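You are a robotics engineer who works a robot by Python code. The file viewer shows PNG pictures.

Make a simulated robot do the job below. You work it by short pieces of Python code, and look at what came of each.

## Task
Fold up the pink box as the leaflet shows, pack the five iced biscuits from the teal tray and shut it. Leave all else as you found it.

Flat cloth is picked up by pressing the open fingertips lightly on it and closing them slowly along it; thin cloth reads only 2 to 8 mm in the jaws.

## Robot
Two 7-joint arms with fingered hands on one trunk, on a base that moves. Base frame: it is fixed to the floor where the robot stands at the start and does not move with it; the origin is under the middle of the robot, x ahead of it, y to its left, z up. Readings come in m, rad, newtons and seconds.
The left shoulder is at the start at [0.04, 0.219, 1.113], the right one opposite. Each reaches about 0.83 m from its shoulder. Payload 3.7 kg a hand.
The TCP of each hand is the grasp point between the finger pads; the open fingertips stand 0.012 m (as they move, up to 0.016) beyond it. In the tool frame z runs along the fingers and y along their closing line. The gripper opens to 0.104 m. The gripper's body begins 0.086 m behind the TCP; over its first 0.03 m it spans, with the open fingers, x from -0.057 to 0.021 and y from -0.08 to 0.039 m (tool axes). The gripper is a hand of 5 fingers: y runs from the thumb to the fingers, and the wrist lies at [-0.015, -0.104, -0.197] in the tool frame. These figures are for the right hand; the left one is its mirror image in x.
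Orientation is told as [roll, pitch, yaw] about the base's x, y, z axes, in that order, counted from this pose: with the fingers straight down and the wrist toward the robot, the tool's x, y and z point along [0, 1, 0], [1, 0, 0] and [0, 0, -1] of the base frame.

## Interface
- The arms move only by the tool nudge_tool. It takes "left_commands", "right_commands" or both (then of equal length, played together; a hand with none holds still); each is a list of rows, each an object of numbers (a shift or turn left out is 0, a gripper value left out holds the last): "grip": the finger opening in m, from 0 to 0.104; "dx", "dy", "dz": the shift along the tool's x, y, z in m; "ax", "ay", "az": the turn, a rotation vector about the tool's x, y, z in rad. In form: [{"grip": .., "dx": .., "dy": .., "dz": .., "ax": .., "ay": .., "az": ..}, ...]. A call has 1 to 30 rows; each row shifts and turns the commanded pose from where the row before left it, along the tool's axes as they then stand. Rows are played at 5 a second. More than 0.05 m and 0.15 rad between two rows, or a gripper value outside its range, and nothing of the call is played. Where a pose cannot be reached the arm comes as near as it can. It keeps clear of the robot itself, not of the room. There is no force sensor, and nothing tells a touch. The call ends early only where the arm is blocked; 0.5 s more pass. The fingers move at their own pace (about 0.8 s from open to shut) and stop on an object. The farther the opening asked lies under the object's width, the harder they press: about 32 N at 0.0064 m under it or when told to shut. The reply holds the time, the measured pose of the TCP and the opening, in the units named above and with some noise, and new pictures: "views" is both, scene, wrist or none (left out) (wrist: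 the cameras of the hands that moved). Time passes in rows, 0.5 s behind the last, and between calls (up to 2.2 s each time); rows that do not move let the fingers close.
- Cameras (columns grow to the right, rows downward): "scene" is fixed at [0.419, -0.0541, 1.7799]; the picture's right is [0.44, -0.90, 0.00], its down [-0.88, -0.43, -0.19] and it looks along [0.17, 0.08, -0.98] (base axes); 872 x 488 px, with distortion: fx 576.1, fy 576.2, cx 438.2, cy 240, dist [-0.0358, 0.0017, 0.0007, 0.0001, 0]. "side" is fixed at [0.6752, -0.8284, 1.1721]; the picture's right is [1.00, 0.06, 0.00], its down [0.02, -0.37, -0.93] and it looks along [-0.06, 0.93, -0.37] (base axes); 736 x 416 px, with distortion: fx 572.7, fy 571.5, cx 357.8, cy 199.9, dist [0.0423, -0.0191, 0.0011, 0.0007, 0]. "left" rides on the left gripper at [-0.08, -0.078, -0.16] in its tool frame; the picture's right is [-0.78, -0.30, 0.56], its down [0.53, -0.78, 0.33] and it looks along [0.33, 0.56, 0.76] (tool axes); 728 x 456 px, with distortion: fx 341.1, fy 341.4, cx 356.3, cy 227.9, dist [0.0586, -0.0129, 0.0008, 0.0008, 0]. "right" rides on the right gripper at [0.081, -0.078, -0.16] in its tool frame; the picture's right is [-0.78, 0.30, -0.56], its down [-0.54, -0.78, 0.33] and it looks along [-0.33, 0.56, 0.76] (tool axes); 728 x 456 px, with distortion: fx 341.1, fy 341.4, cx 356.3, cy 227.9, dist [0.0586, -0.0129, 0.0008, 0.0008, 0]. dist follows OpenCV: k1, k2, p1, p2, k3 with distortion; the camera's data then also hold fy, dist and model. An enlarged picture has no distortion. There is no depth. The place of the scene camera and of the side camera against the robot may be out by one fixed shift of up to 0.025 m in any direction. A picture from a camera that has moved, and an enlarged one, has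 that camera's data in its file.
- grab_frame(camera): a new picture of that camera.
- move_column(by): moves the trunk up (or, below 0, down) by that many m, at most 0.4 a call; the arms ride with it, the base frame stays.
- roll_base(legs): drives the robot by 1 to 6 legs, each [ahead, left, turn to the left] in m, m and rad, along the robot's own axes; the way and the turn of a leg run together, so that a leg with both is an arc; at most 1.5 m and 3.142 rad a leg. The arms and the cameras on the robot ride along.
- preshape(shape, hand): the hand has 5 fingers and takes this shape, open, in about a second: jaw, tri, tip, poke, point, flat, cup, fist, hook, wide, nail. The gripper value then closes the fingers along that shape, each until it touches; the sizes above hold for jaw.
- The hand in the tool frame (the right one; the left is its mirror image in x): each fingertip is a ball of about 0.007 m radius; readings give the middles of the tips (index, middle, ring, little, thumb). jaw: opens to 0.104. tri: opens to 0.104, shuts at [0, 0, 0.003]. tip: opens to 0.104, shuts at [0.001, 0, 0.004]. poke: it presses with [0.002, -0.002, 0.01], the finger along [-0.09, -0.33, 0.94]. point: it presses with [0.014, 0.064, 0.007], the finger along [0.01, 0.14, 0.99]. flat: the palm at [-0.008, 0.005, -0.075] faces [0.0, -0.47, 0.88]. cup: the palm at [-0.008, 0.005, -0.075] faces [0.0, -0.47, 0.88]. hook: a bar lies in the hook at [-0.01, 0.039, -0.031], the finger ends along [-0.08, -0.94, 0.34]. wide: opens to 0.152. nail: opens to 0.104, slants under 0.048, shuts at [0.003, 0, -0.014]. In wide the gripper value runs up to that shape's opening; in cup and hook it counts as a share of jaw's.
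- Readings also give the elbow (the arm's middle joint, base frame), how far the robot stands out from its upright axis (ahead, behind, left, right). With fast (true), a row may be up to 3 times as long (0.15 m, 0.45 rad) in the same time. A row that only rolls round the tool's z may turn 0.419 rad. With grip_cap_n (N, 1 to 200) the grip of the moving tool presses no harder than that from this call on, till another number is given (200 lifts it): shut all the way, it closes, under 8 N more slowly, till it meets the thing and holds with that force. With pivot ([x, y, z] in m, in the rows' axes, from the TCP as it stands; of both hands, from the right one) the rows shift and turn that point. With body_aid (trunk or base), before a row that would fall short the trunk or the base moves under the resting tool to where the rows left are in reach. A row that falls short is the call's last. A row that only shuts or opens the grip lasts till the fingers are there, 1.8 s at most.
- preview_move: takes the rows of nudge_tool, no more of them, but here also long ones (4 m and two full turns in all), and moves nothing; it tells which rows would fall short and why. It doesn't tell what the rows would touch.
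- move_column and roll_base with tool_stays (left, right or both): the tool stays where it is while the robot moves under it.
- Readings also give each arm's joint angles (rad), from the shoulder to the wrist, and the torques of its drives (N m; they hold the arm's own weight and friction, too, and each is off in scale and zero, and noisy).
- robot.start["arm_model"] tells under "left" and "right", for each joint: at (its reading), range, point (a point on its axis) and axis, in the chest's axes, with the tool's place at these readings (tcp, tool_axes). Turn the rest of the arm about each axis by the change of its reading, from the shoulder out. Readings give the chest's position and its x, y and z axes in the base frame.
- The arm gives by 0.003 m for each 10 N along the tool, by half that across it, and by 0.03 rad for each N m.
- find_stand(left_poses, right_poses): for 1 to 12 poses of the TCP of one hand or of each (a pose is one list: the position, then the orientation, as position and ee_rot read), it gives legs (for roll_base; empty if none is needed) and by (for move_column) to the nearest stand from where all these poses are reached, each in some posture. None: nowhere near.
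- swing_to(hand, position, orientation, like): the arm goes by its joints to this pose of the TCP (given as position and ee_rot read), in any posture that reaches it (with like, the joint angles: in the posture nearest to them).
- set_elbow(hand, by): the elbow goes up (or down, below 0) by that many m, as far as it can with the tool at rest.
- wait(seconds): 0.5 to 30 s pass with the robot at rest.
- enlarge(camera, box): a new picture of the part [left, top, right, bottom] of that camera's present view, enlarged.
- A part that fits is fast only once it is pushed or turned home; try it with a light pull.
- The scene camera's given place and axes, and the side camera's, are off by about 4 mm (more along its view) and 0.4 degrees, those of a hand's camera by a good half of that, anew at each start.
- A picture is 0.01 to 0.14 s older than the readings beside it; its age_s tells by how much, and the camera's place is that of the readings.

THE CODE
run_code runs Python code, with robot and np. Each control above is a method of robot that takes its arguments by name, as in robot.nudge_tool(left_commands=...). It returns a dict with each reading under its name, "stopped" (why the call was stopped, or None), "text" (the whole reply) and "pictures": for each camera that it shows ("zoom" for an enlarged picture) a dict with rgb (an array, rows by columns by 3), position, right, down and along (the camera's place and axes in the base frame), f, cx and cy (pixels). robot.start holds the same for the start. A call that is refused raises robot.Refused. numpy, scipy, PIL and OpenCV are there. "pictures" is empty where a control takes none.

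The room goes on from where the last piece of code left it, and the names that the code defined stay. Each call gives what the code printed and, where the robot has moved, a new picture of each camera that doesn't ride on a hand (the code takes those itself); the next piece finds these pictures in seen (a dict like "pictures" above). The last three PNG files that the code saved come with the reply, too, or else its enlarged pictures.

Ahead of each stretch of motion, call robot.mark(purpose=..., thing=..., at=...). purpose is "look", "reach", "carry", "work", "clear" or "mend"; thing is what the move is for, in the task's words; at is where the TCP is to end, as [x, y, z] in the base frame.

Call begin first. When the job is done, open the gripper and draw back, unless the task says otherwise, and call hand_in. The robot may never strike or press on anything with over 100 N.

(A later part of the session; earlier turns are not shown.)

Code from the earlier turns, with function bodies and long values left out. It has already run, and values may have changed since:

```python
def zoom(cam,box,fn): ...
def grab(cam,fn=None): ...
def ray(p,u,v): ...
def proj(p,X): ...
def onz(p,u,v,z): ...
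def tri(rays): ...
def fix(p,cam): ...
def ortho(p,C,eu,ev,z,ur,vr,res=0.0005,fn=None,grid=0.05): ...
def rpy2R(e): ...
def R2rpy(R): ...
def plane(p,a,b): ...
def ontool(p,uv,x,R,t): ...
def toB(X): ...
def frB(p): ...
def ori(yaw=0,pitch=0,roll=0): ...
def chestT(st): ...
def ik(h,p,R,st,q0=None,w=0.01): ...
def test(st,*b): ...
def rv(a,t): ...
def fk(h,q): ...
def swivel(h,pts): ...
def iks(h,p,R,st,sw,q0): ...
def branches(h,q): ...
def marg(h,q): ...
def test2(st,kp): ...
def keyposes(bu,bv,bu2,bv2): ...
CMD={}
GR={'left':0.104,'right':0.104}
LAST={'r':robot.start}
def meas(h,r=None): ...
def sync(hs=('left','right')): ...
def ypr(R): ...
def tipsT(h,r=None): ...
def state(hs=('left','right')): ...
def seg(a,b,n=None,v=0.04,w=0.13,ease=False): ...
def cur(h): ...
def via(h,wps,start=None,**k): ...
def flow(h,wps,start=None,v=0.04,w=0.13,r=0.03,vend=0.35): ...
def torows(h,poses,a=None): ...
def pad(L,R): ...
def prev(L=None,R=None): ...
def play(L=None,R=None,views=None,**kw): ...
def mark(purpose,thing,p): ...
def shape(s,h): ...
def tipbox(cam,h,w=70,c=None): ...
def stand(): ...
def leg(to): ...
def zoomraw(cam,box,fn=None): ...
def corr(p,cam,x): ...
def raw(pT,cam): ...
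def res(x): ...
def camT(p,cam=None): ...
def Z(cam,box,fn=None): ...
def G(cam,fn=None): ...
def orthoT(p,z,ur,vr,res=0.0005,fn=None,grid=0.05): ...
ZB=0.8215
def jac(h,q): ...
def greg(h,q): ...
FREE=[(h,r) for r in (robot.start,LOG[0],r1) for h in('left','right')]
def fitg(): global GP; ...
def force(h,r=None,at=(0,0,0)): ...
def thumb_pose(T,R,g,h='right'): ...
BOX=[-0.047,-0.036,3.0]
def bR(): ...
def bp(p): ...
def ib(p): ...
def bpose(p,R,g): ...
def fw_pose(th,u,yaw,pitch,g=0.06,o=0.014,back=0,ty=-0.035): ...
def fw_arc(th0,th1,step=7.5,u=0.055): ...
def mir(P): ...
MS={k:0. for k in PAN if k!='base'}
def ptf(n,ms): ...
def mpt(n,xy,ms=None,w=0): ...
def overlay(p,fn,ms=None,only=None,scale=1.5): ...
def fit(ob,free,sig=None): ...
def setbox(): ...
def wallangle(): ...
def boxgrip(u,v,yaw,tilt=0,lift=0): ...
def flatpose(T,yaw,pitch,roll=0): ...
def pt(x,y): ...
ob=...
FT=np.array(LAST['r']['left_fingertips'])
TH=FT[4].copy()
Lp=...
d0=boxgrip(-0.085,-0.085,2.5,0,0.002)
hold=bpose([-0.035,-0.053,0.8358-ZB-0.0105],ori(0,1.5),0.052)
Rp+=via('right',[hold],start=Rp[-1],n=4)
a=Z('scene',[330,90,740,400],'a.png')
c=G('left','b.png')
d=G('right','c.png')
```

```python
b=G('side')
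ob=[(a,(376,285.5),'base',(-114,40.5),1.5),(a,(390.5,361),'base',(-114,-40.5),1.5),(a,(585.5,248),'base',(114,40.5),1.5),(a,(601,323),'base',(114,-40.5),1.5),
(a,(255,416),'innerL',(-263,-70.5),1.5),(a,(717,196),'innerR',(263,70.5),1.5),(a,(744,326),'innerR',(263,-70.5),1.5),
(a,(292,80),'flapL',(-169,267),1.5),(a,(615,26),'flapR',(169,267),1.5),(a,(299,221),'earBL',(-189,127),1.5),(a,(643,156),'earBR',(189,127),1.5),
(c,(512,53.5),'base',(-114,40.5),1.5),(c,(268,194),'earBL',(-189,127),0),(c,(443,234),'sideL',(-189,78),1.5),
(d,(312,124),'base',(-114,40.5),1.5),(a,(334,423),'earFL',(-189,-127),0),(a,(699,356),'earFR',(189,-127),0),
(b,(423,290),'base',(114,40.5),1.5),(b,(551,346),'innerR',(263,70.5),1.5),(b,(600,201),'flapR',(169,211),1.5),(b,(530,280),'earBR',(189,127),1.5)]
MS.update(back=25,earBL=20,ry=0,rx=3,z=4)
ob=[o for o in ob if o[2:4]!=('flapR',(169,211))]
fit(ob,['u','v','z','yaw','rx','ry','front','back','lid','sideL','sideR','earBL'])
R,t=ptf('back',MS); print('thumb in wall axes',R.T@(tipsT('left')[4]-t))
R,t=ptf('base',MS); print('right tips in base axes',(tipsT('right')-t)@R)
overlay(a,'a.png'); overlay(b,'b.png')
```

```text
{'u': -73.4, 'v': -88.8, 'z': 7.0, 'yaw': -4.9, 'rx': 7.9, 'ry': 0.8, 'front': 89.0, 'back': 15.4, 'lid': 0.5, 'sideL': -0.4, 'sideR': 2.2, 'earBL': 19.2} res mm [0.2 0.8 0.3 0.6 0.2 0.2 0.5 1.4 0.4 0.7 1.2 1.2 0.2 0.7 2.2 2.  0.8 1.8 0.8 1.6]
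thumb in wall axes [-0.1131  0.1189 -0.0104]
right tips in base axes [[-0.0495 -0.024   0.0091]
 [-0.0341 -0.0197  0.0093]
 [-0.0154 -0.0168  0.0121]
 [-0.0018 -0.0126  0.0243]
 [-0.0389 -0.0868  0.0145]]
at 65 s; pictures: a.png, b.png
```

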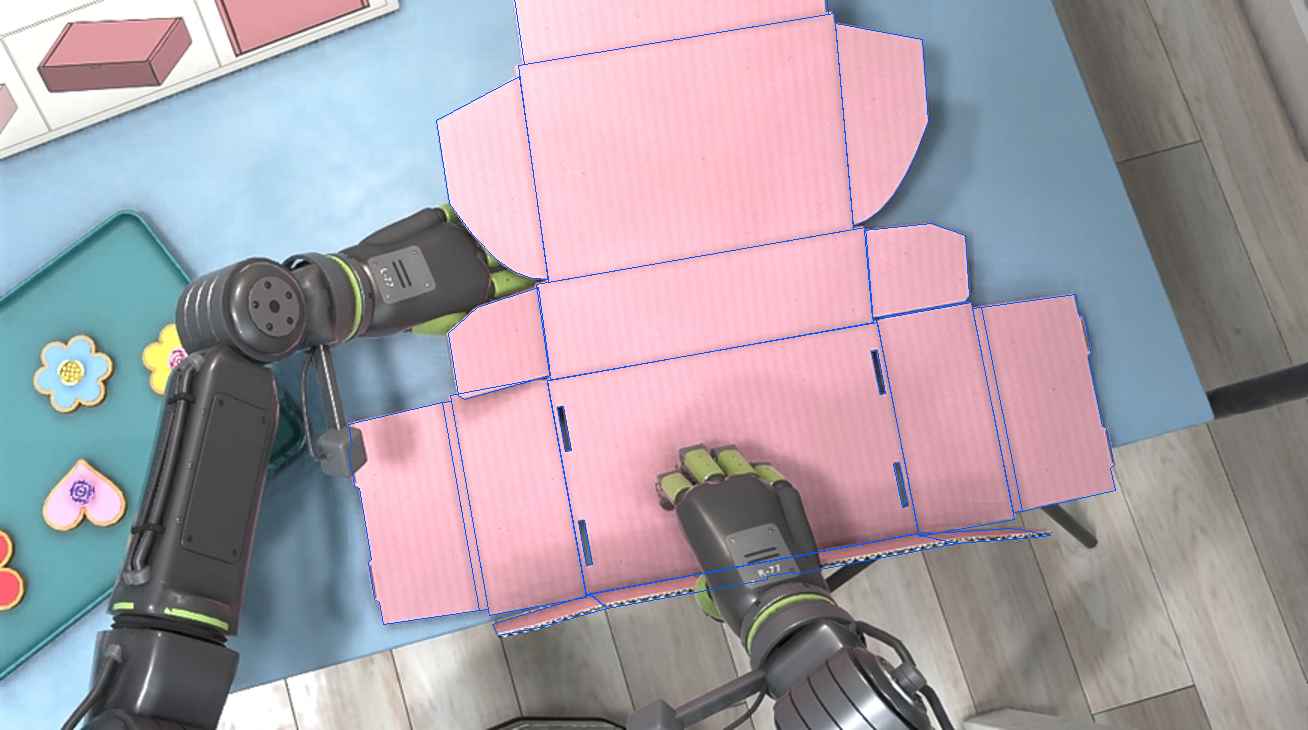

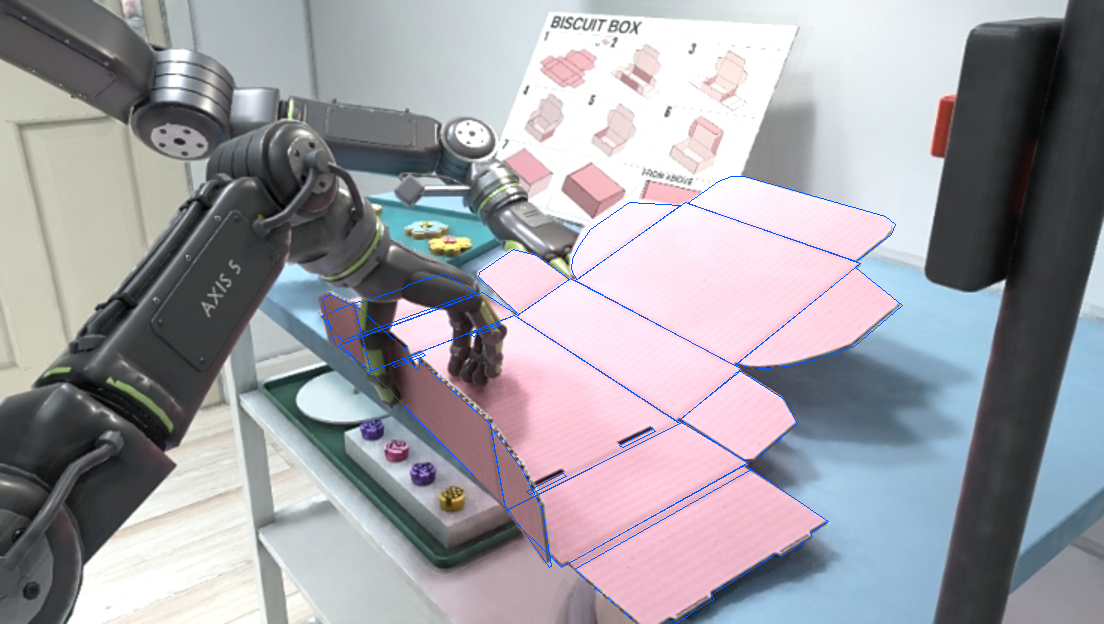

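```python
setbox()
def bw_pose(th,u,r,yaw,pitch=14,back=-0.002):
    t=np.radians(th); T=np.array([0.076,0.0015])+r*np.array([np.cos(t),np.sin(t)])+(0.009+back)*np.array([np.sin(t),-np.cos(t)])
    R=ori(yaw,pitch); return bpose(np.array([u,T[0],T[1]])-R@TH,R,GR['left'])
ths=np.arange(38,106,7.5)
Lp=[bw_pose(th,np.interp(th,[30,45,80],[-0.113,-0.103,-0.092]),0.057,np.interp(th,[38,100],[-78,-95])) for th in ths]
print(ib(CMD['left'][0]+CMD['left'][1]@TH),ib(Lp[0][0]+Lp[0][1]@TH))
c=cur('right'); Rp=[(c[0]+[0,0,-0.002],c[1],c[2])]
mark('work','back wall of the pink box',Lp[-1][0])
play(Lp,Rp); state(); print(force('left'),force('right'))
a=Z('scene',[330,90,740,400]); b=G('side'); d=G('right')
MS.update(back=98,earBL=5,rx=0,ry=0,z=0,sideR=0,front=82)
overlay(a,'a.png'); overlay(b,'b.png'); overlay(d,'c.png')
```

```text
[-0.1134  0.1216  0.029 ] [-0.1077  0.1252  0.0311]
t 67.3 stopped None base [-0.2505 -0.5478] hd -15.6 chest z 1.2122
left p [-0.1924  0.0323  0.8257] ypr [-99.1  14.4  -0.2] dev mm [ 2.5 -0.8  5.4] deg 0.89 grip 0.0001 flat
   q [0.895, 0.305, -0.703, 0.784, 1.595, -1.255, -1.422] tq [14.72, 0.26, 1.41, 5.69, 1.25, -0.91, -0.18] elb [-0.4639 -0.188   1.0311]
   tips [[-10.9, 93.9, -21.7], [11.5, 106.0, -19.4], [33.5, 97.7, -24.6], [54.8, 74.2, -34.0], [-38.3, 56.8, -47.2]]
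right p [-0.1183 -0.138   0.8335] ypr [-0.2  3.7  0.5] dev mm [ 1.7  1.  10.2] deg 2.28 grip 0.0455 jaw
   q [0.316, 0.23, -0.787, 1.957, 0.017, -1.401, 0.597] tq [3.04, 1.14, 0.3, -1.48, 0.39, -1.15, -0.2] elb [ 0.0573 -0.4803  0.92  ]
   tips [[5.6, 36.7, 3.2], [-10.6, 24.7, 2.0], [-28.3, 27.5, 2.0], [-43.5, 30.7, -11.3], [1.0, -28.1, 3.2]]
[-0.9  3.9  1.2] [-0.3 -1.9 19.4]
at 68 s; pictures: scene, side, a.png, b.png, c.png
```

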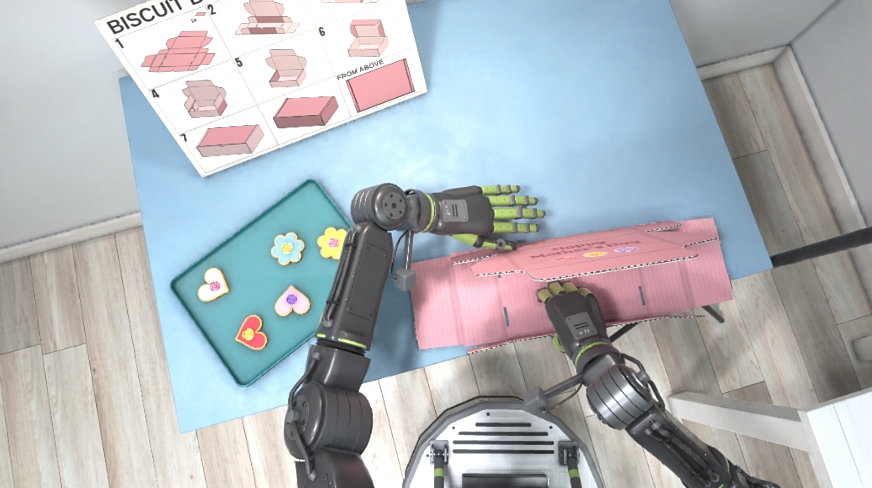

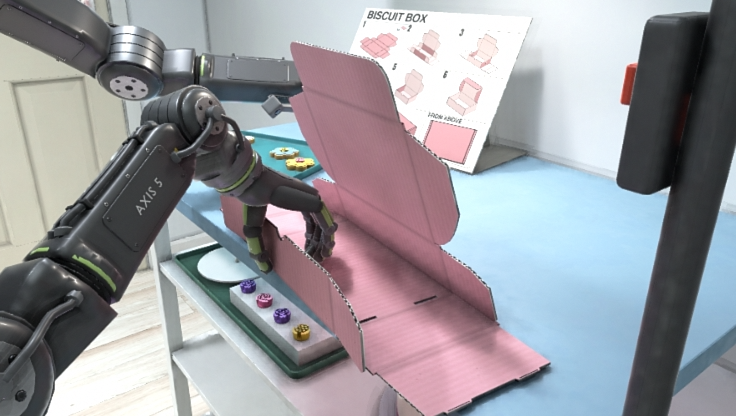

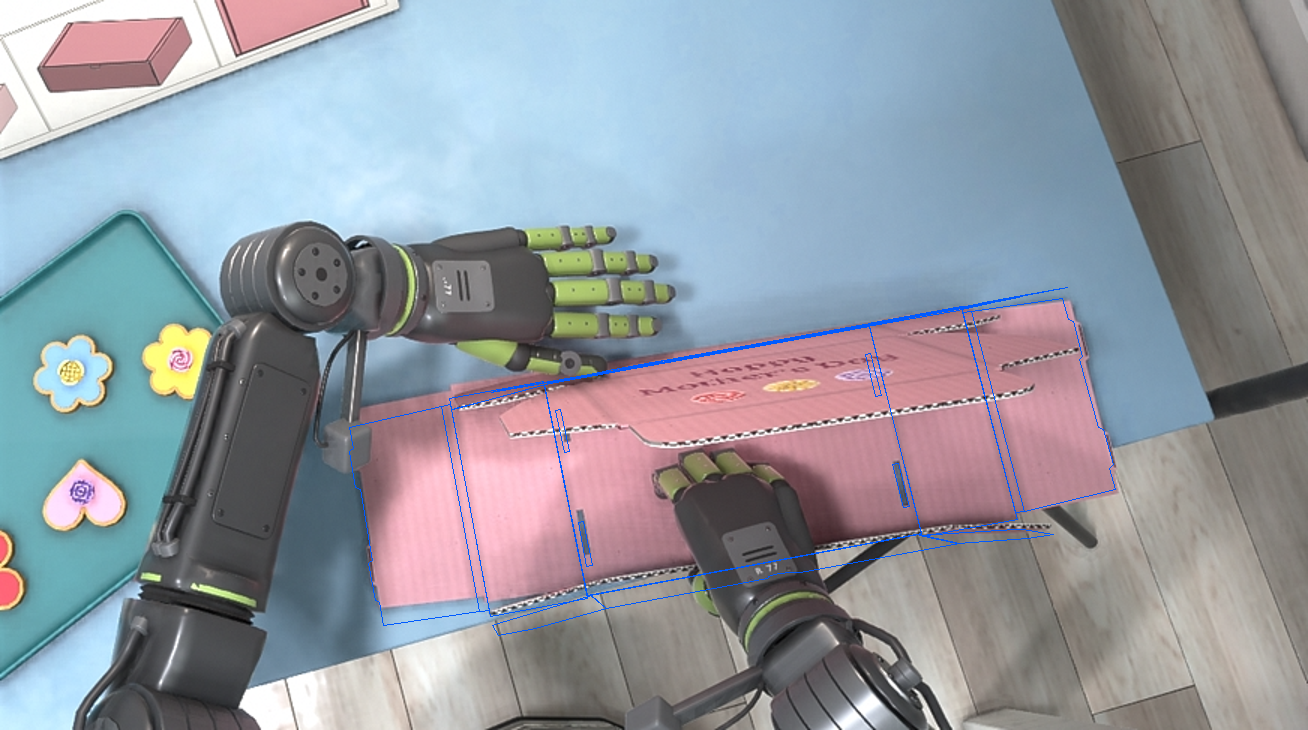

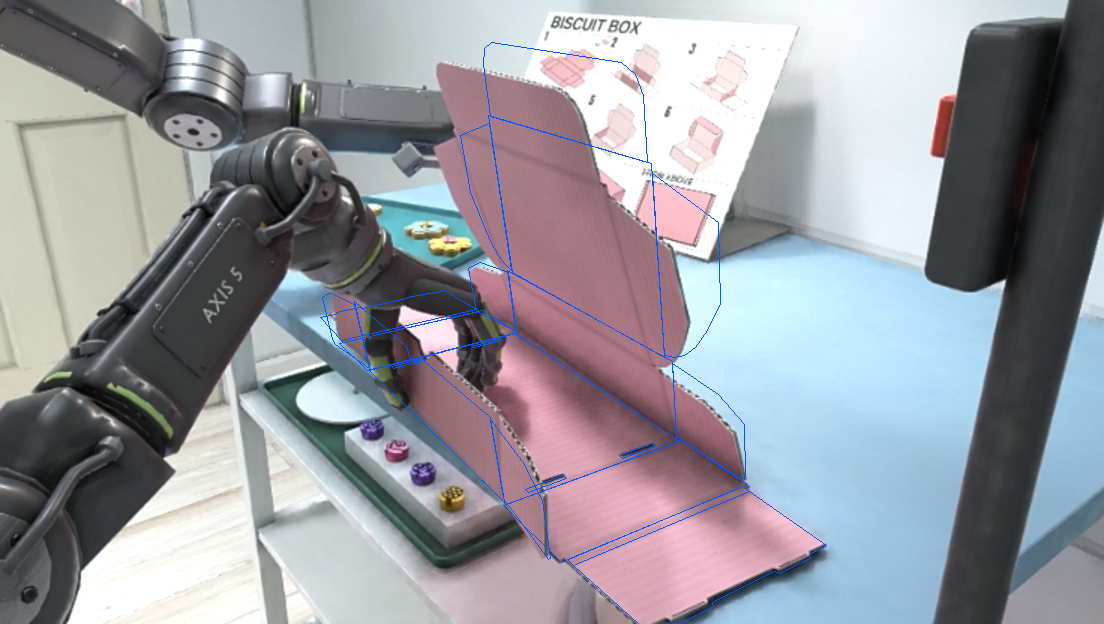

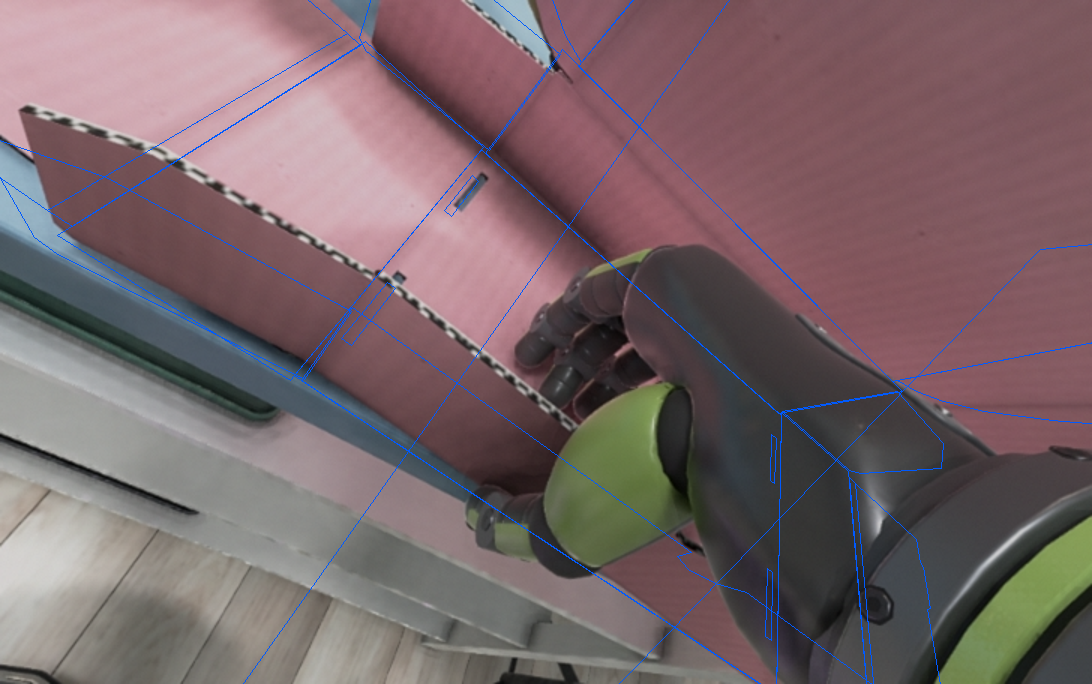

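```python
ob=[(a,pt(581,532),'base',(-114,-40.5),1.5),(a,pt(901,484),'base',(114,-40.5),1.5),(a,pt(379,608),'innerL',(-263,-70.5),1.5),(a,pt(1071,300),'innerR',(263,70.5),1.5),(a,pt(1118,492),'innerR',(263,-70.5),1.5),(a,pt(348,411),'innerL',(-263,70.5),1.5),
(a,pt(510,436),'flapL',(-169,267),0),(a,pt(1081,351),'flapR',(169,267),0),(a,pt(458,409),'earBL',(-189,127),0),(a,pt(999,318),'earBR',(189,127),0),(a,pt(493,613),'earFL',(-189,-127),0),(a,pt(1050,526),'earFR',(189,-127),0),
(b,pt(636,450),'base',(114,40.5),1.5),(b,pt(826,545),'innerR',(263,70.5),1.5),(b,pt(736,433),'earBR',(189,127),0),(b,pt(671,244),'flapR',(169,267),0),(d,pt(471,192),'base',(-114,40.5),1.5),(d,pt(22,108),'earFL',(-189,-127),0)]
MS.update(back=107)
fit(ob,['u','v','yaw','front','back','lid','earBL','earBR','earFL']); setbox()
R,t=ptf('back',MS); print('thumb in wall axes',R.T@(tipsT('left')[4]-t))
print('right tips',ib(tipsT('right')))
ths=(114,122,130,137,142,145)
Lp=[bw_pose(th,-0.092,np.interp(th,[105,145],[0.057,0.053]),-93) for th in ths]
print(ib(CMD['left'][0]+CMD['left'][1]@TH),ib(Lp[0][0]+Lp[0][1]@TH))
mark('work','back wall of the pink box',Lp[-1][0])
play(Lp); state(); print(force('left'),force('right'))
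a=Z('scene',[330,150,780,400],'a.png'); b=Z('side',[200,60,580,416],'b.png')
```

```text
{'u': -72.3, 'v': -84.6, 'yaw': -6.5, 'front': 89.7, 'back': 109.4, 'lid': 0.0, 'earBL': 4.8, 'earBR': -0.4, 'earFL': -8.9} res mm [1.6 0.3 0.7 2.5 2.  1.8 1.5 1.4 0.3 0.3 2.7 0.3 3.  1.7 0.4 1.9 2.3 3. ]
thumb in wall axes [-0.091   0.1396 -0.0082]
right tips [[-0.0493 -0.0222  0.0112]
 [-0.0318 -0.0324  0.0115]
 [-0.0145 -0.0277  0.0116]
 [ 0.0004 -0.0237  0.0249]
 [-0.0376 -0.086   0.007 ]]
[-0.0944  0.0607  0.0583] [-0.092   0.0596  0.0556]
t 69.5 stopped None base [-0.2505 -0.5479] hd -15.6 chest z 1.2115
left p [-0.1904  0.0079  0.8077] ypr [-99.5  14.8  -0.4] dev mm [ 5.1 -0.8  8.1] deg 0.93 grip 0.0001 flat
   q [0.806, 0.335, -0.7, 0.902, 1.588, -1.216, -1.393] tq [12.34, 1.11, 0.88, 4.25, 0.04, -0.18, -0.27] elb [-0.4789 -0.207   1.0145]
   tips [[-10.9, 93.9, -21.7], [11.5, 106.0, -19.4], [33.5, 97.7, -24.6], [54.8, 74.2, -34.0], [-34.9, 58.0, -46.8]]
right p [-0.1181 -0.138   0.833 ] ypr [-0.1  3.6  0.3] dev mm [1.9 1.  9.7] deg 2.09 grip 0.0464 jaw
   q [0.318, 0.229, -0.789, 1.951, 0.017, -1.403, 0.595] tq [3.13, 1.22, 0.52, -1.0, 0.38, -1.21, -0.12] elb [ 0.055  -0.4776  0.9214]
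   tips [[5.0, 36.7, 3.3], [-10.6, 24.7, 2.0], [-28.3, 27.5, 2.0], [-43.5, 30.7, -11.3], [-0.4, -29.8, 3.0]]
[-1.3  0.6  7.4] [-0.4 -1.  18.1]
at 69 s; pictures: scene, side, a.png, b.png
```

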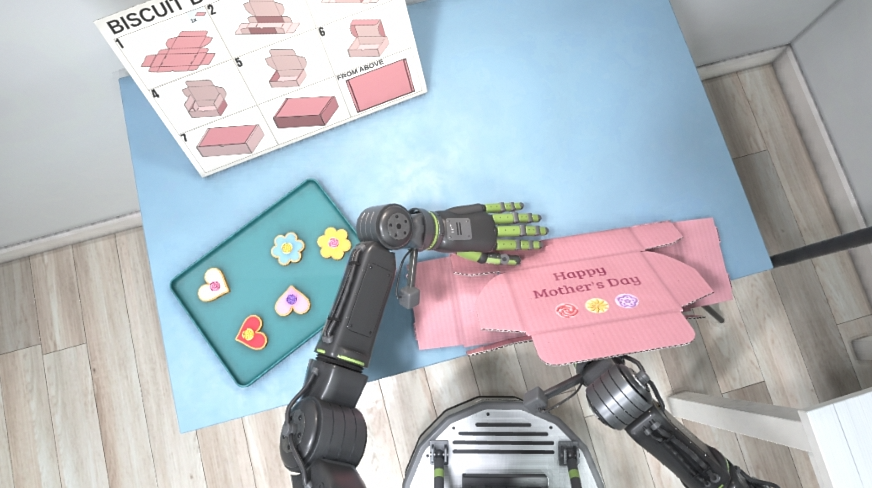

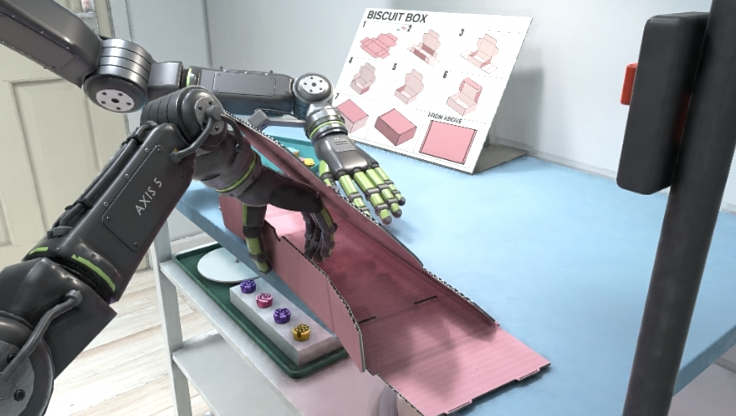

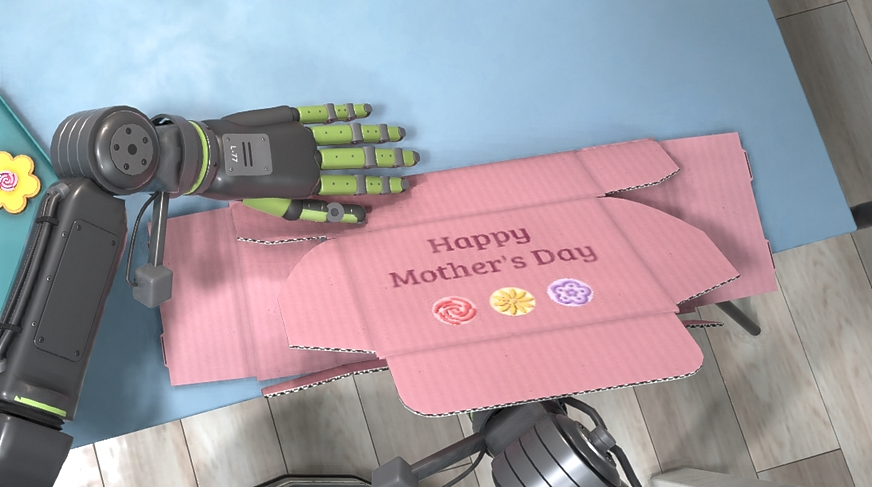

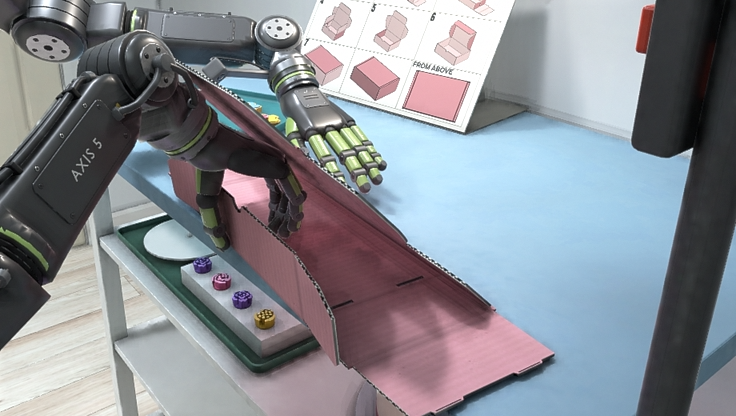

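```python
ob=[(a,(171,385),'innerL',(-263,-70.5),1.5),(a,(737,132),'innerR',(263,70.5),1.5),(a,(777,290),'innerR',(263,-70.5),1.5),
(a,(289,347),'flapL',(-169,267),0),(a,(739,276),'flapR',(169,267),0),(a,(237,239),'earBL',(-189,127),0),(a,(679,170),'earBR',(189,127),0),(a,(680,313),'lid',(109,294),-1.5),(a,(606,195),'back',(117.5,145),0),
(b,(410,281),'base',(114,40.5),1.5),(b,(555,353),'innerR',(263,70.5),1.5)]
MS.update(back=137,lid=-3)
fit(ob,['u','v','yaw','back','lid','earBL','earBR']); setbox()
R,t=ptf('back',MS); print('thumb in wall axes',R.T@(tipsT('left')[4]-t))
overlay(b,'b.png')
```

```text
{'u': -71.9, 'v': -84.9, 'yaw': -6.4, 'back': 134.4, 'lid': 0.4, 'earBL': 0.8, 'earBR': -0.1} res mm [0.5 0.6 0.7 0.7 1.2 0.4 0.2 1.4 0.8 1.  2.2]
thumb in wall axes [-0.0859  0.1318 -0.0074]
at 69 s; pictures: b.png
```

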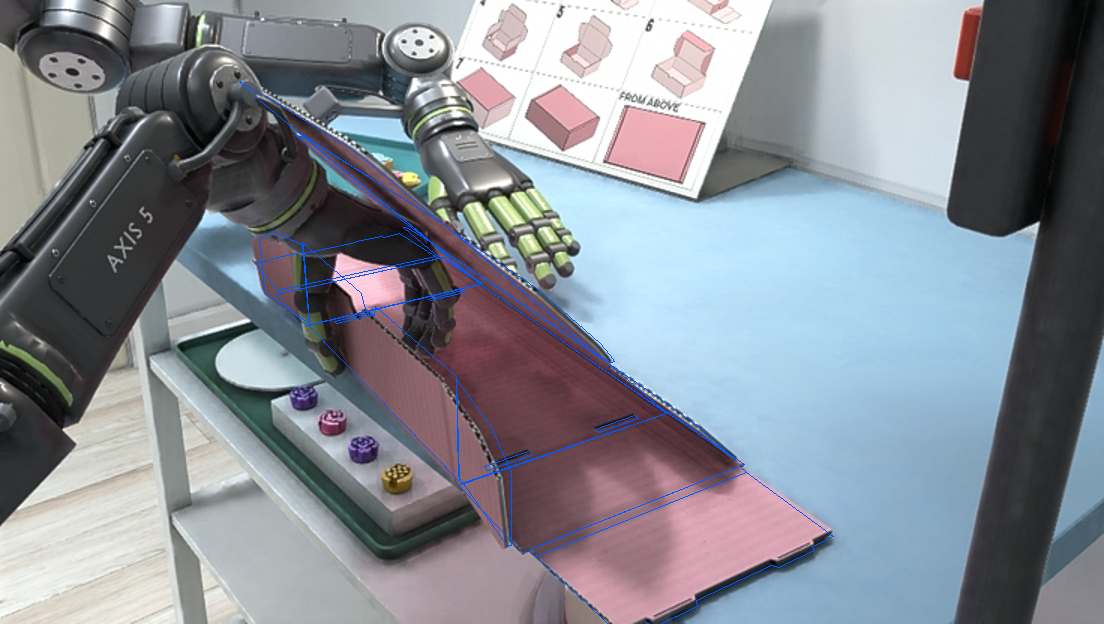

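```python
c=cur('left'); t=(c[0]+bR()@np.array([-0.002,-0.007,-0.016]),c[1],c[2])
play(seg(c,t,n=3)); state(); print(force('left'),force('right')); print(ib(tipsT('left')))
a=Z('scene',[330,150,780,400],'a.png'); b=Z('side',[200,60,580,416],'b.png')
```

```text
t 70.6 stopped None base [-0.2505 -0.5478] hd -15.6 chest z 1.2116
left p [-0.1939  0.0035  0.7973] ypr [-98.9  16.   -0.8] dev mm [ 4.4  1.6 13.7] deg 2.25 grip 0.0001 flat
   q [0.778, 0.337, -0.686, 0.897, 1.6, -1.208, -1.414] tq [6.27, 2.25, -2.56, 2.66, -1.71, -0.98, -0.64] elb [-0.4813 -0.2117  1.0083]
   tips [[-11.4, 95.2, -22.7], [11.5, 106.0, -19.4], [33.5, 97.7, -24.6], [54.8, 74.2, -34.0], [-27.0, 60.9, -49.9]]
right p [-0.1182 -0.1382  0.833 ] ypr [-0.1  3.6  0.3] dev mm [1.8 0.8 9.7] deg 2.09 grip 0.0463 jaw
   q [0.318, 0.229, -0.789, 1.951, 0.017, -1.401, 0.595] tq [2.75, 1.53, 0.46, -0.71, 0.4, -0.98, -0.11] elb [ 0.055  -0.4776  0.9214]
   tips [[5.0, 36.7, 3.3], [-10.6, 24.7, 2.0], [-28.3, 27.5, 2.0], [-43.5, 30.7, -11.3], [-0.4, -29.8, 3.0]]
[-0.2  2.  18.6] [ 0.1 -1.8 18.1]
[[-0.0464  0.0598  0.0241]
 [-0.0341  0.0821  0.0236]
 [-0.0425  0.1046  0.026 ]
 [-0.0667  0.127   0.0282]
 [-0.0875  0.0462  0.0409]]
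at 71 s; pictures: scene, side, a.png, b.png
```

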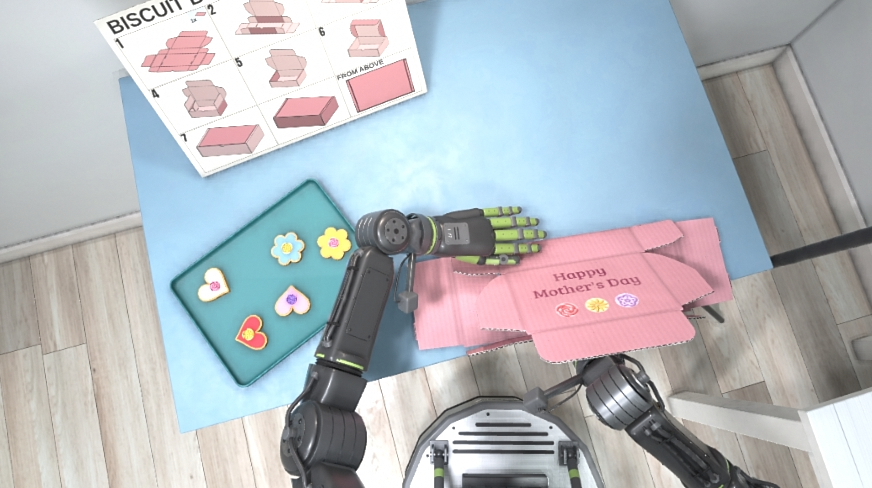

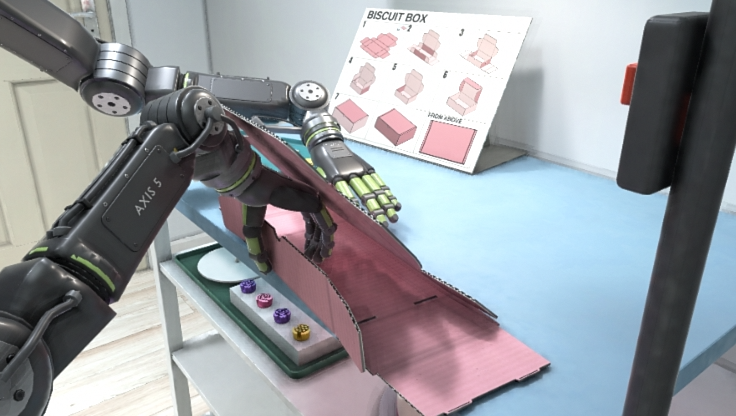

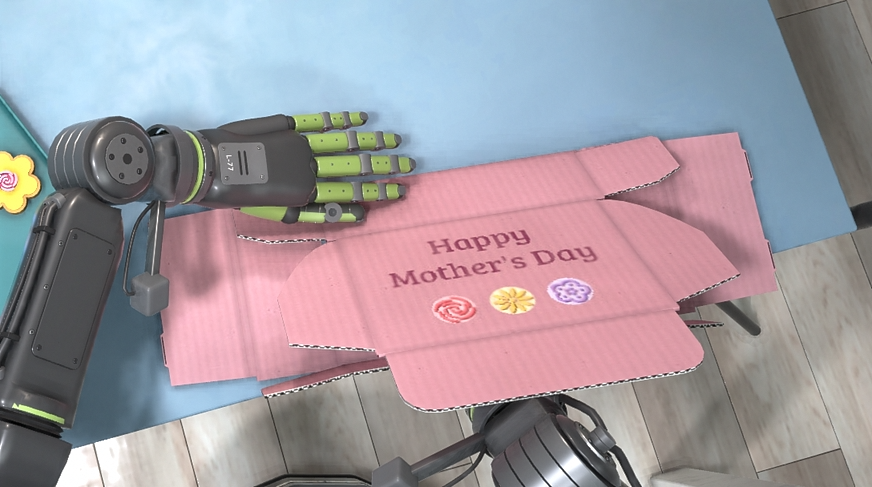

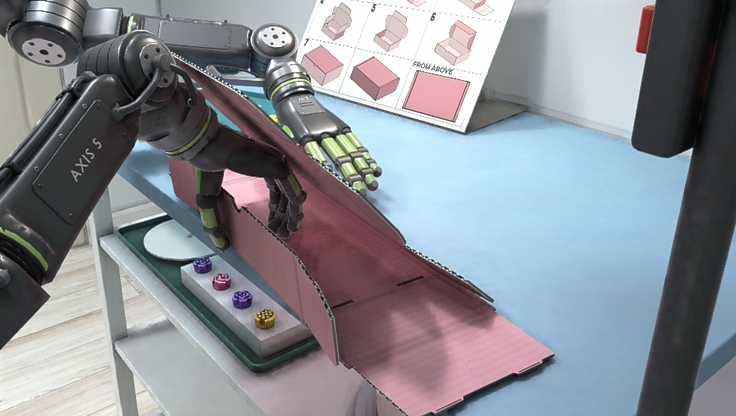

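```python
ob=[(a,(171,385),'innerL',(-263,-70.5),1.5),(a,(737,132),'innerR',(263,70.5),1.5),(a,(777,290),'innerR',(263,-70.5),1.5),
(a,(290,345),'flapL',(-169,267),0),(a,(739,274),'flapR',(169,267),0),(a,(236,237),'earBL',(-189,127),0),(a,(680,167),'earBR',(189,127),0),(a,(680,311),'lid',(109,294),-1.5),(a,(606,198),'back',(117.5,145),0),
(b,(410,281),'base',(114,40.5),1.5),(b,(555,353),'innerR',(263,70.5),1.5),(b,(404,244),'back',(117.5,145),0)]
fit(ob,['back','lid','earBL','earBR'])
R,t=ptf('back',MS); print('left tips in wall axes',(tipsT('left')-t)@R)
```

```text
{'back': 136.6, 'lid': -3.7, 'earBL': -2.5, 'earBR': -4.3} res mm [0.5 0.6 0.7 1.2 1.4 1.1 0.4 1.5 1.1 1.  2.2 1.3]
left tips in wall axes [[-0.0464  0.1033 -0.0052]
 [-0.0341  0.0867 -0.0203]
 [-0.0425  0.0721 -0.0374]
 [-0.0667  0.0573 -0.0545]
 [-0.0875  0.1248 -0.0082]]
at 71 s; pictures: none, as the robot has not moved
```

```python
Lp=[bw_pose(th,u,0.056,y,back=b_) for th,u,y,b_ in ((140,-0.092,-93,0),(125,-0.092,-93,0.002),(105,-0.094,-92,0.002),(85,-0.1,-90,0.003),(68,-0.115,-88,0.004))]
def fp(T,yaw,pitch):
    R=ori(yaw,pitch); return bpose(np.array(T)-R@TH,R,GR['left'])
Lp+=flow('left',[fp([-0.205,0.118,0.062],-85,12),fp([-0.26,0.105,0.145],-75,6)],start=Lp[-1],v=0.04,r=0.025)
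prev(Lp)
mark('clear','back wall of the pink box',Lp[-1][0])
play(Lp); shape('jaw','left'); state(); print(force('left'),force('right'))
a=Z('scene',[330,130,780,400],'a.png'); b=Z('side',[200,20,620,416],'b.png')
```

```text
every row is in reach
left fingertips at the last pose, as now bent (base frame): [[0.591, 0.068, 0.948], [0.614, 0.077, 0.946], [0.622, 0.099, 0.949], [0.617, 0.132, 0.957], [0.552, 0.078, 0.971]]
t 74.9 stopped None base [-0.2505 -0.5479] hd -15.6 chest z 1.2124
left p [-0.3719  0.0794  0.9156] ypr [-81.6   6.    0.1] dev mm [ 3.1 -0.9  2. ] deg 0.27 grip 0.0976 jaw
   q [0.906, 0.721, -0.639, 1.11, 1.585, -1.332, -1.077] tq [15.29, 5.65, 3.89, 4.0, 0.69, 0.42, -0.01] elb [-0.5907 -0.1991  1.0717]
   tips [[-5.8, 59.2, 2.3], [10.8, 61.1, 4.0], [27.6, 64.5, -1.0], [45.0, 61.3, -22.3], [-9.0, -51.8, 3.4]]
right p [-0.1183 -0.1378  0.833 ] ypr [-0.1  3.6  0.3] dev mm [1.7 1.2 9.7] deg 2.09 grip 0.0463 jaw
   q [0.318, 0.229, -0.789, 1.953, 0.017, -1.405, 0.595] tq [2.77, 0.97, 0.33, -0.86, 0.48, -0.92, -0.08] elb [ 0.055  -0.4776  0.9214]
   tips [[5.0, 36.7, 3.3], [-10.6, 24.7, 2.0], [-28.3, 27.5, 2.0], [-43.5, 30.7, -11.3], [-0.4, -29.8, 3.0]]
[-0.  -0.1  0.3] [ 0.6 -2.2 18.6]
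at 75 s; pictures: scene, side, a.png, b.png
```

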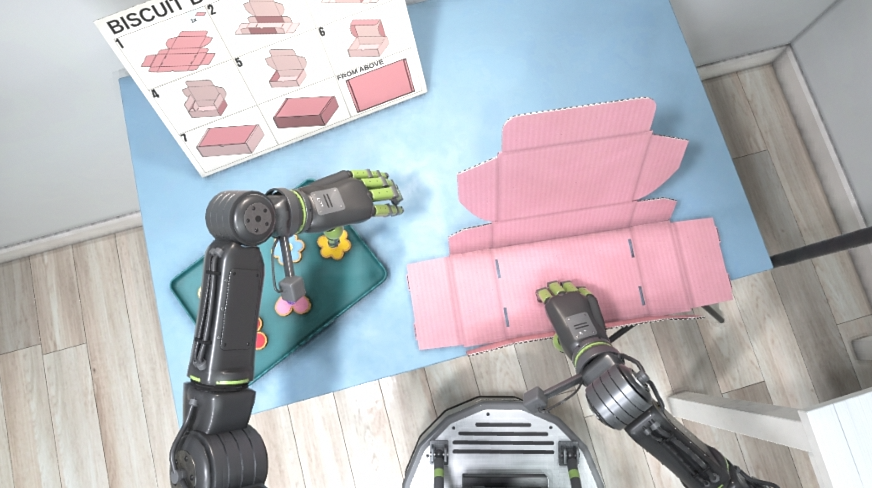

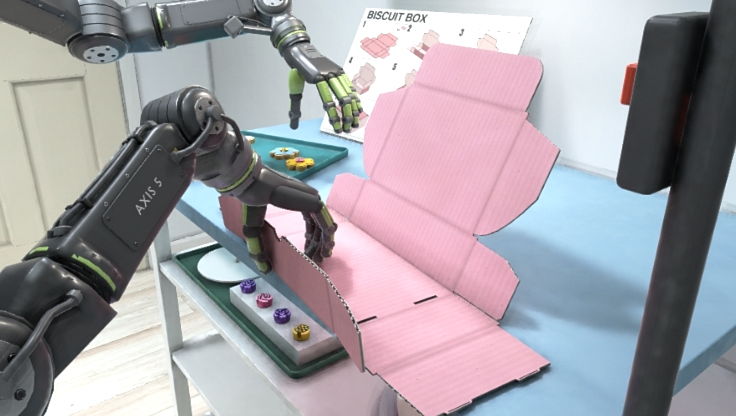

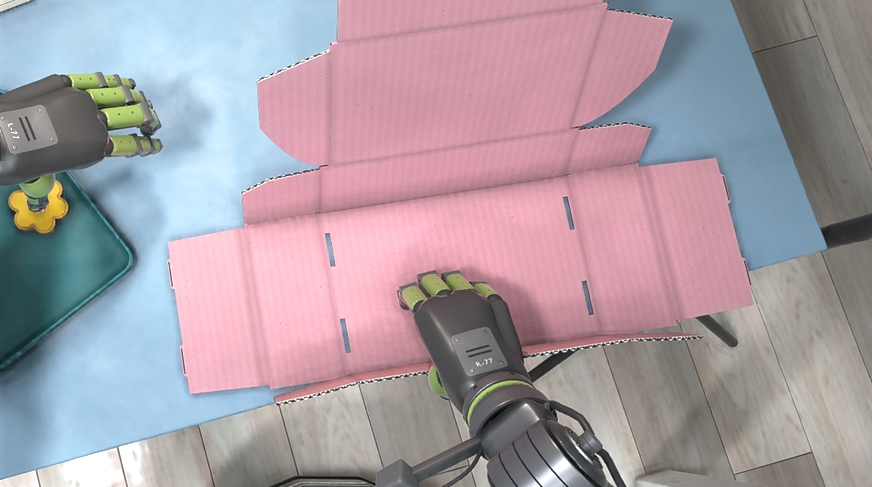

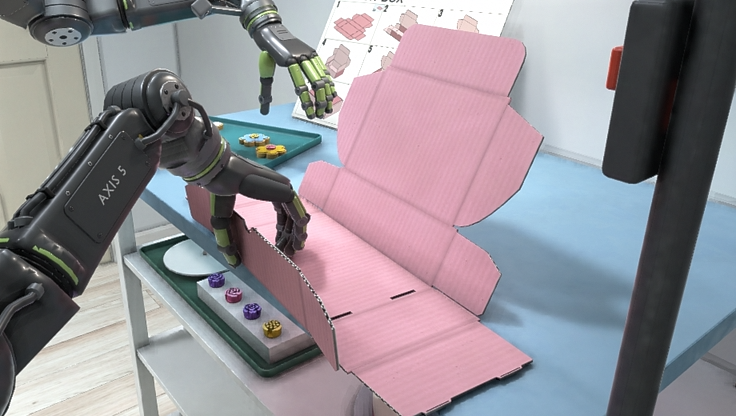

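```python
FREE.append(('left',LAST['r'])); fitg()
ob=[(a,(191,393),'innerL',(-263,-70.5),1.5),(a,(168,241),'innerL',(-263,70.5),1.5),(a,(717,158),'innerR',(263,70.5),1.5),(a,(753,304),'innerR',(263,-70.5),1.5),(a,(330,249.5),'base',(-114,40.5),1.5),(a,(588,298),'base',(114,-40.5),1.5),
(a,(258,81),'flapL',(-169,267),0),(a,(672,19),'flapR',(169,267),0),(a,(242,192),'earBL',(-189,127),0),(a,(652,128),'earBR',(189,127),0),(a,(280,403),'earFL',(-189,-127),0),(a,(702,337),'earFR',(189,-127),0),
(b,(402.5,295),'base',(114,40.5),1.5),(b,(532,360),'innerR',(263,70.5),1.5),(b,(542,137),'flapR',(169,267),0),(b,(500,273),'earBR',(189,127),0),(b,(510,99),'lid',(109,294),0)]
MS.update(back=68,lid=0)
fit(ob,['u','v','yaw','front','back','lid','earBL','earBR','earFL','earFR']); setbox()
overlay(a,'a.png')
```

```text
{'u': -71.7, 'v': -85.1, 'yaw': -6.4, 'front': 97.3, 'back': 70.8, 'lid': -10.7, 'earBL': -4.5, 'earBR': -5.5, 'earFL': -17.3, 'earFR': -17.6} res mm [1.5 1.  1.5 1.2 0.3 0.4 1.1 1.2 0.  1.  0.1 0.1 1.5 2.3 2.2 0.8 0.3]
at 75 s; pictures: a.png
```

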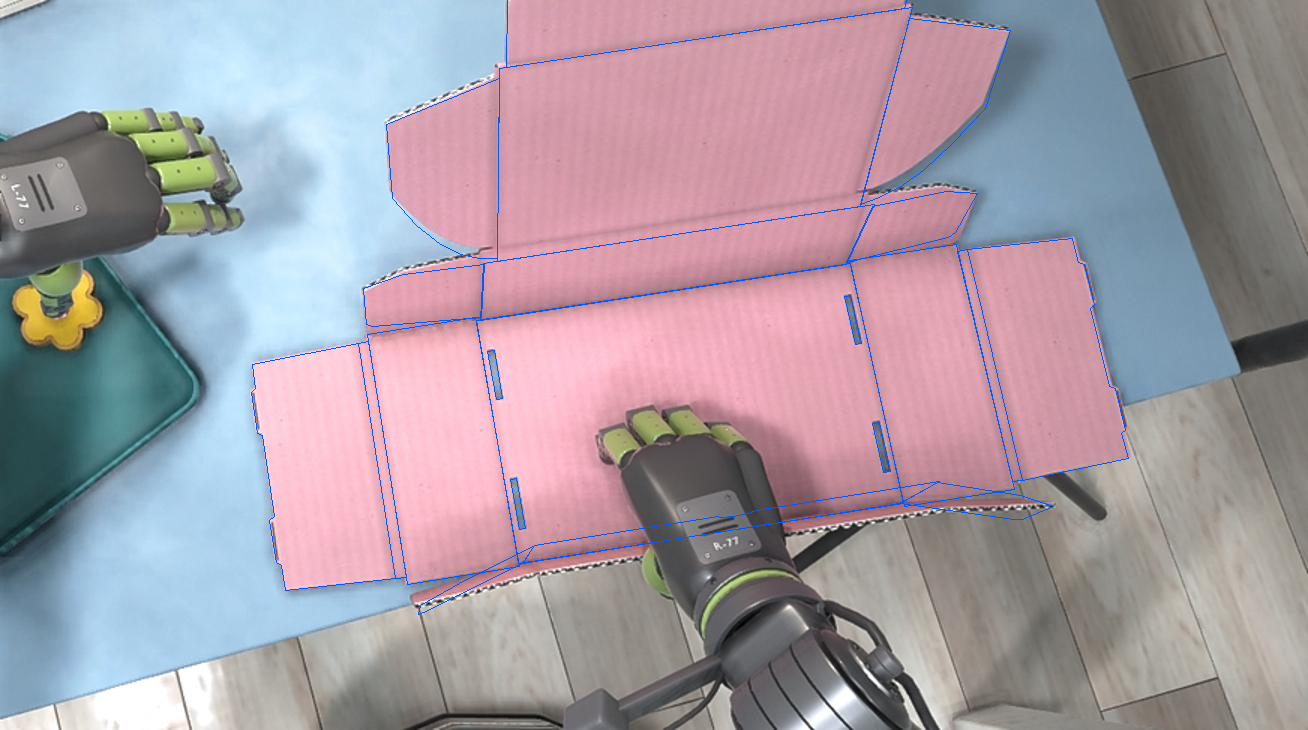

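```python
ob+=[(a,(321,167),'back',(-117.5,145),0),(a,(578,128),'back',(117.5,145),0),(b,(455,227),'back',(117.5,145),0),(a,(355,383),'front',(-117.5,-145),0),(b,(301,272),'front',(117.5,-145),0)]
MS.update(front=85,earFL=-7,earFR=-7)
fit(ob,['u','v','yaw','front','back','lid','earBL','earBR','earFL','earFR']); setbox()
overlay(b,'a.png')
```

```text
{'u': -71.9, 'v': -84.9, 'yaw': -6.4, 'front': 83.4, 'back': 64.9, 'lid': -1.5, 'earBL': -0.3, 'earBR': -1.3, 'earFL': -7.6, 'earFR': -7.6} res mm [1.6 1.1 1.7 1.3 0.5 0.7 0.8 1.  0.4 1.2 3.1 0.6 1.6 2.1 2.6 1.1 1.1 1.5 1.7 3.7 3.3 2.1]
at 75 s; pictures: a.png
```

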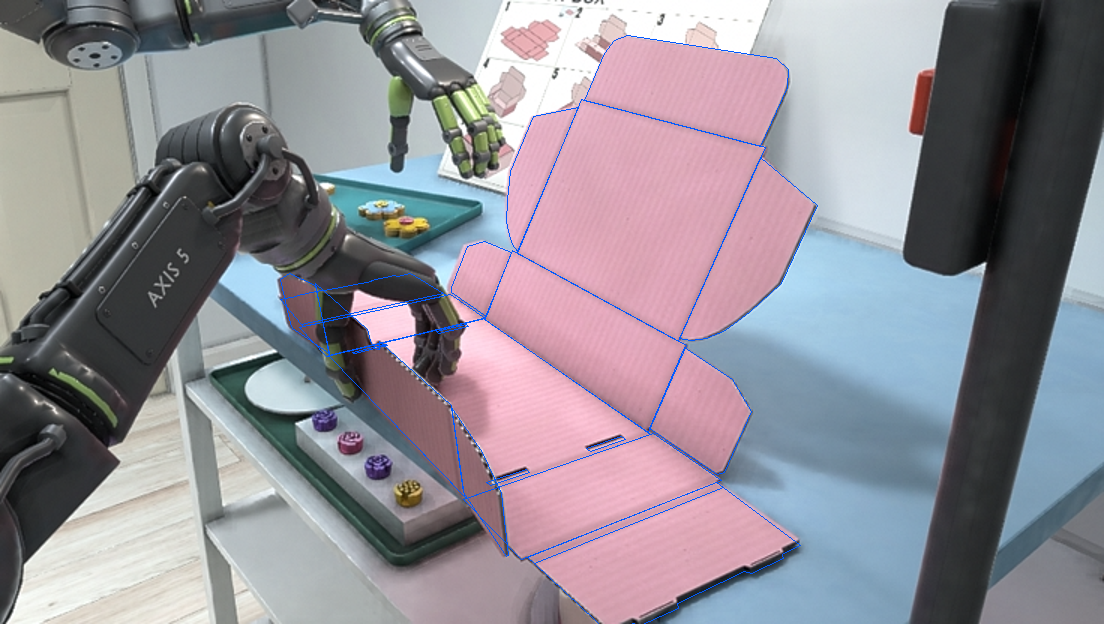

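```python
c=cur('right')
g=bpose([0.0,-0.079,0.032],ori(0,0),0.03)
Rp=[(c[0]+[0,0,0.013],c[1],c[2])]+seg((c[0]+[0,0,0.013],c[1],c[2]),g,n=3)+[(g[0],g[1],0.012),(g[0],g[1],0.0),(g[0],g[1],0.0)]
gp=ib(g[0]); gR=bR().T@g[1]
d0=boxgrip(-0.073,-0.096,6.5,0,0.001)
Rp+=seg(Rp[-1],d0,n=5,ease=True)
BOX[:]=[-0.073,-0.096,6.0]
hold=bpose([0.07,-0.05,0.8358-ZB-0.0115],ori(0,0),0.06)
Rp+=[(d0[0],d0[1],0.02),(d0[0],d0[1],0.04)]
Rp+=seg(Rp[-1],(hold[0]+[0,0,0.022]+bR()@np.array([0,-0.004,0]),hold[1],hold[2]),n=4,ease=True)
Rp+=via('right',[hold],start=Rp[-1],n=3)
def tipoff(h,k,g):
    s=-1 if h=='left' else 1
    return np.array({'index':[0.006*s,g/2+0.0073,0.004],'middle':[-0.011*s,g/2+0.0073,0.004],'thumb':[0,-(g/2+0.0073),0.003]}[k])
def tpose(h,k,T,R,g): return bpose(np.array(T)-R@tipoff(h,k,g),R,g)
pre=tpose('left','index',[-0.225,0.112,0.06],ori(-5,0,-20),0.05)
print(pre[0],(pre[1]@np.array([0,0,-1.])))
Lp=[cur('left')]*4+seg(cur('left'),pre,n=len(Rp)-4,ease=True)
print(len(Rp)); r=prev(Lp,Rp)
```

```text
[-0.3149 -0.0405  0.8832] [-0.342  -0.006   0.9397]
21
every row is in reach
left fingertips at the last pose, as now bent (base frame): [[0.525, 0.046, 0.884], [0.515, 0.058, 0.877], [0.505, 0.072, 0.875], [0.488, 0.088, 0.89], [0.441, -0.032, 0.884]]
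right fingertips at the last pose, as now bent (base frame): [[0.632, -0.26, 0.819], [0.636, -0.281, 0.82], [0.651, -0.29, 0.821], [0.664, -0.298, 0.834], [0.591, -0.313, 0.819]]
at 75 s; pictures: scene, side
```

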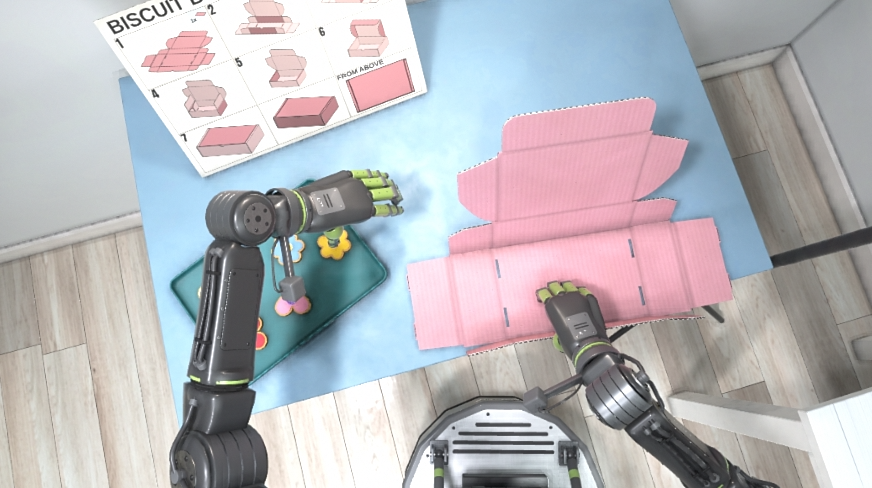

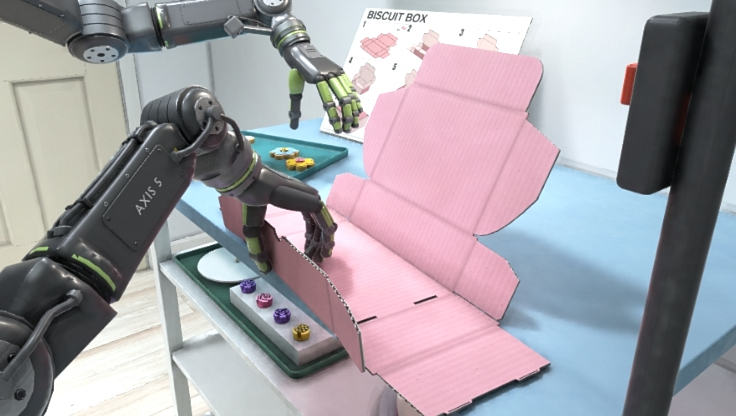

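```python
mark('carry','pink box',Rp[-1][0])
play(Lp,Rp); state(); print(force('left'),force('right'))
MS.update(u=-73,v=-96,yaw=6)
a=Z('scene',[330,130,780,400],'a.png'); b=Z('side',[200,20,620,416],'b.png'); c=G('left','c.png')
```

```text
t 80.5 stopped None base [-0.2505 -0.5479] hd -15.6 chest z 1.2123
left p [-0.3129 -0.0425  0.8851] ypr [  0.9   0.2 -19.7] dev mm [ 2.  -1.9  1.9] deg 0.34 grip 0.0492 jaw
   q [0.332, 0.752, -0.543, 2.086, 0.428, -1.279, 1.173] tq [8.94, 6.36, 3.8, 4.57, -0.47, 0.8, -0.03] elb [-0.6262 -0.3056  0.9951]
   tips [[-5.7, 31.9, 3.8], [10.8, 31.8, 3.3], [27.0, 32.3, 0.0], [42.8, 35.2, -11.6], [-0.5, -33.0, 3.4]]
right p [ 0.0021 -0.1385  0.8338] ypr [6.  1.7 0.1] dev mm [ 0.3 -0.1  9.5] deg 1.72 grip 0.0583 jaw
   q [0.323, 0.51, -0.569, 1.939, 0.424, -1.246, 0.326] tq [3.28, 3.02, 0.29, -0.52, 0.05, -0.52, -0.06] elb [ 0.1372 -0.5058  0.9496]
   tips [[5.8, 35.1, 2.8], [-10.5, 35.8, 3.7], [-28.0, 36.1, -0.2], [-43.1, 38.9, -12.2], [-0.2, -38.0, 3.2]]
[-0.2 -0.1  0.2] [ 1.1 -4.2 18.5]
at 80 s; pictures: scene, side, a.png, b.png, c.png
```

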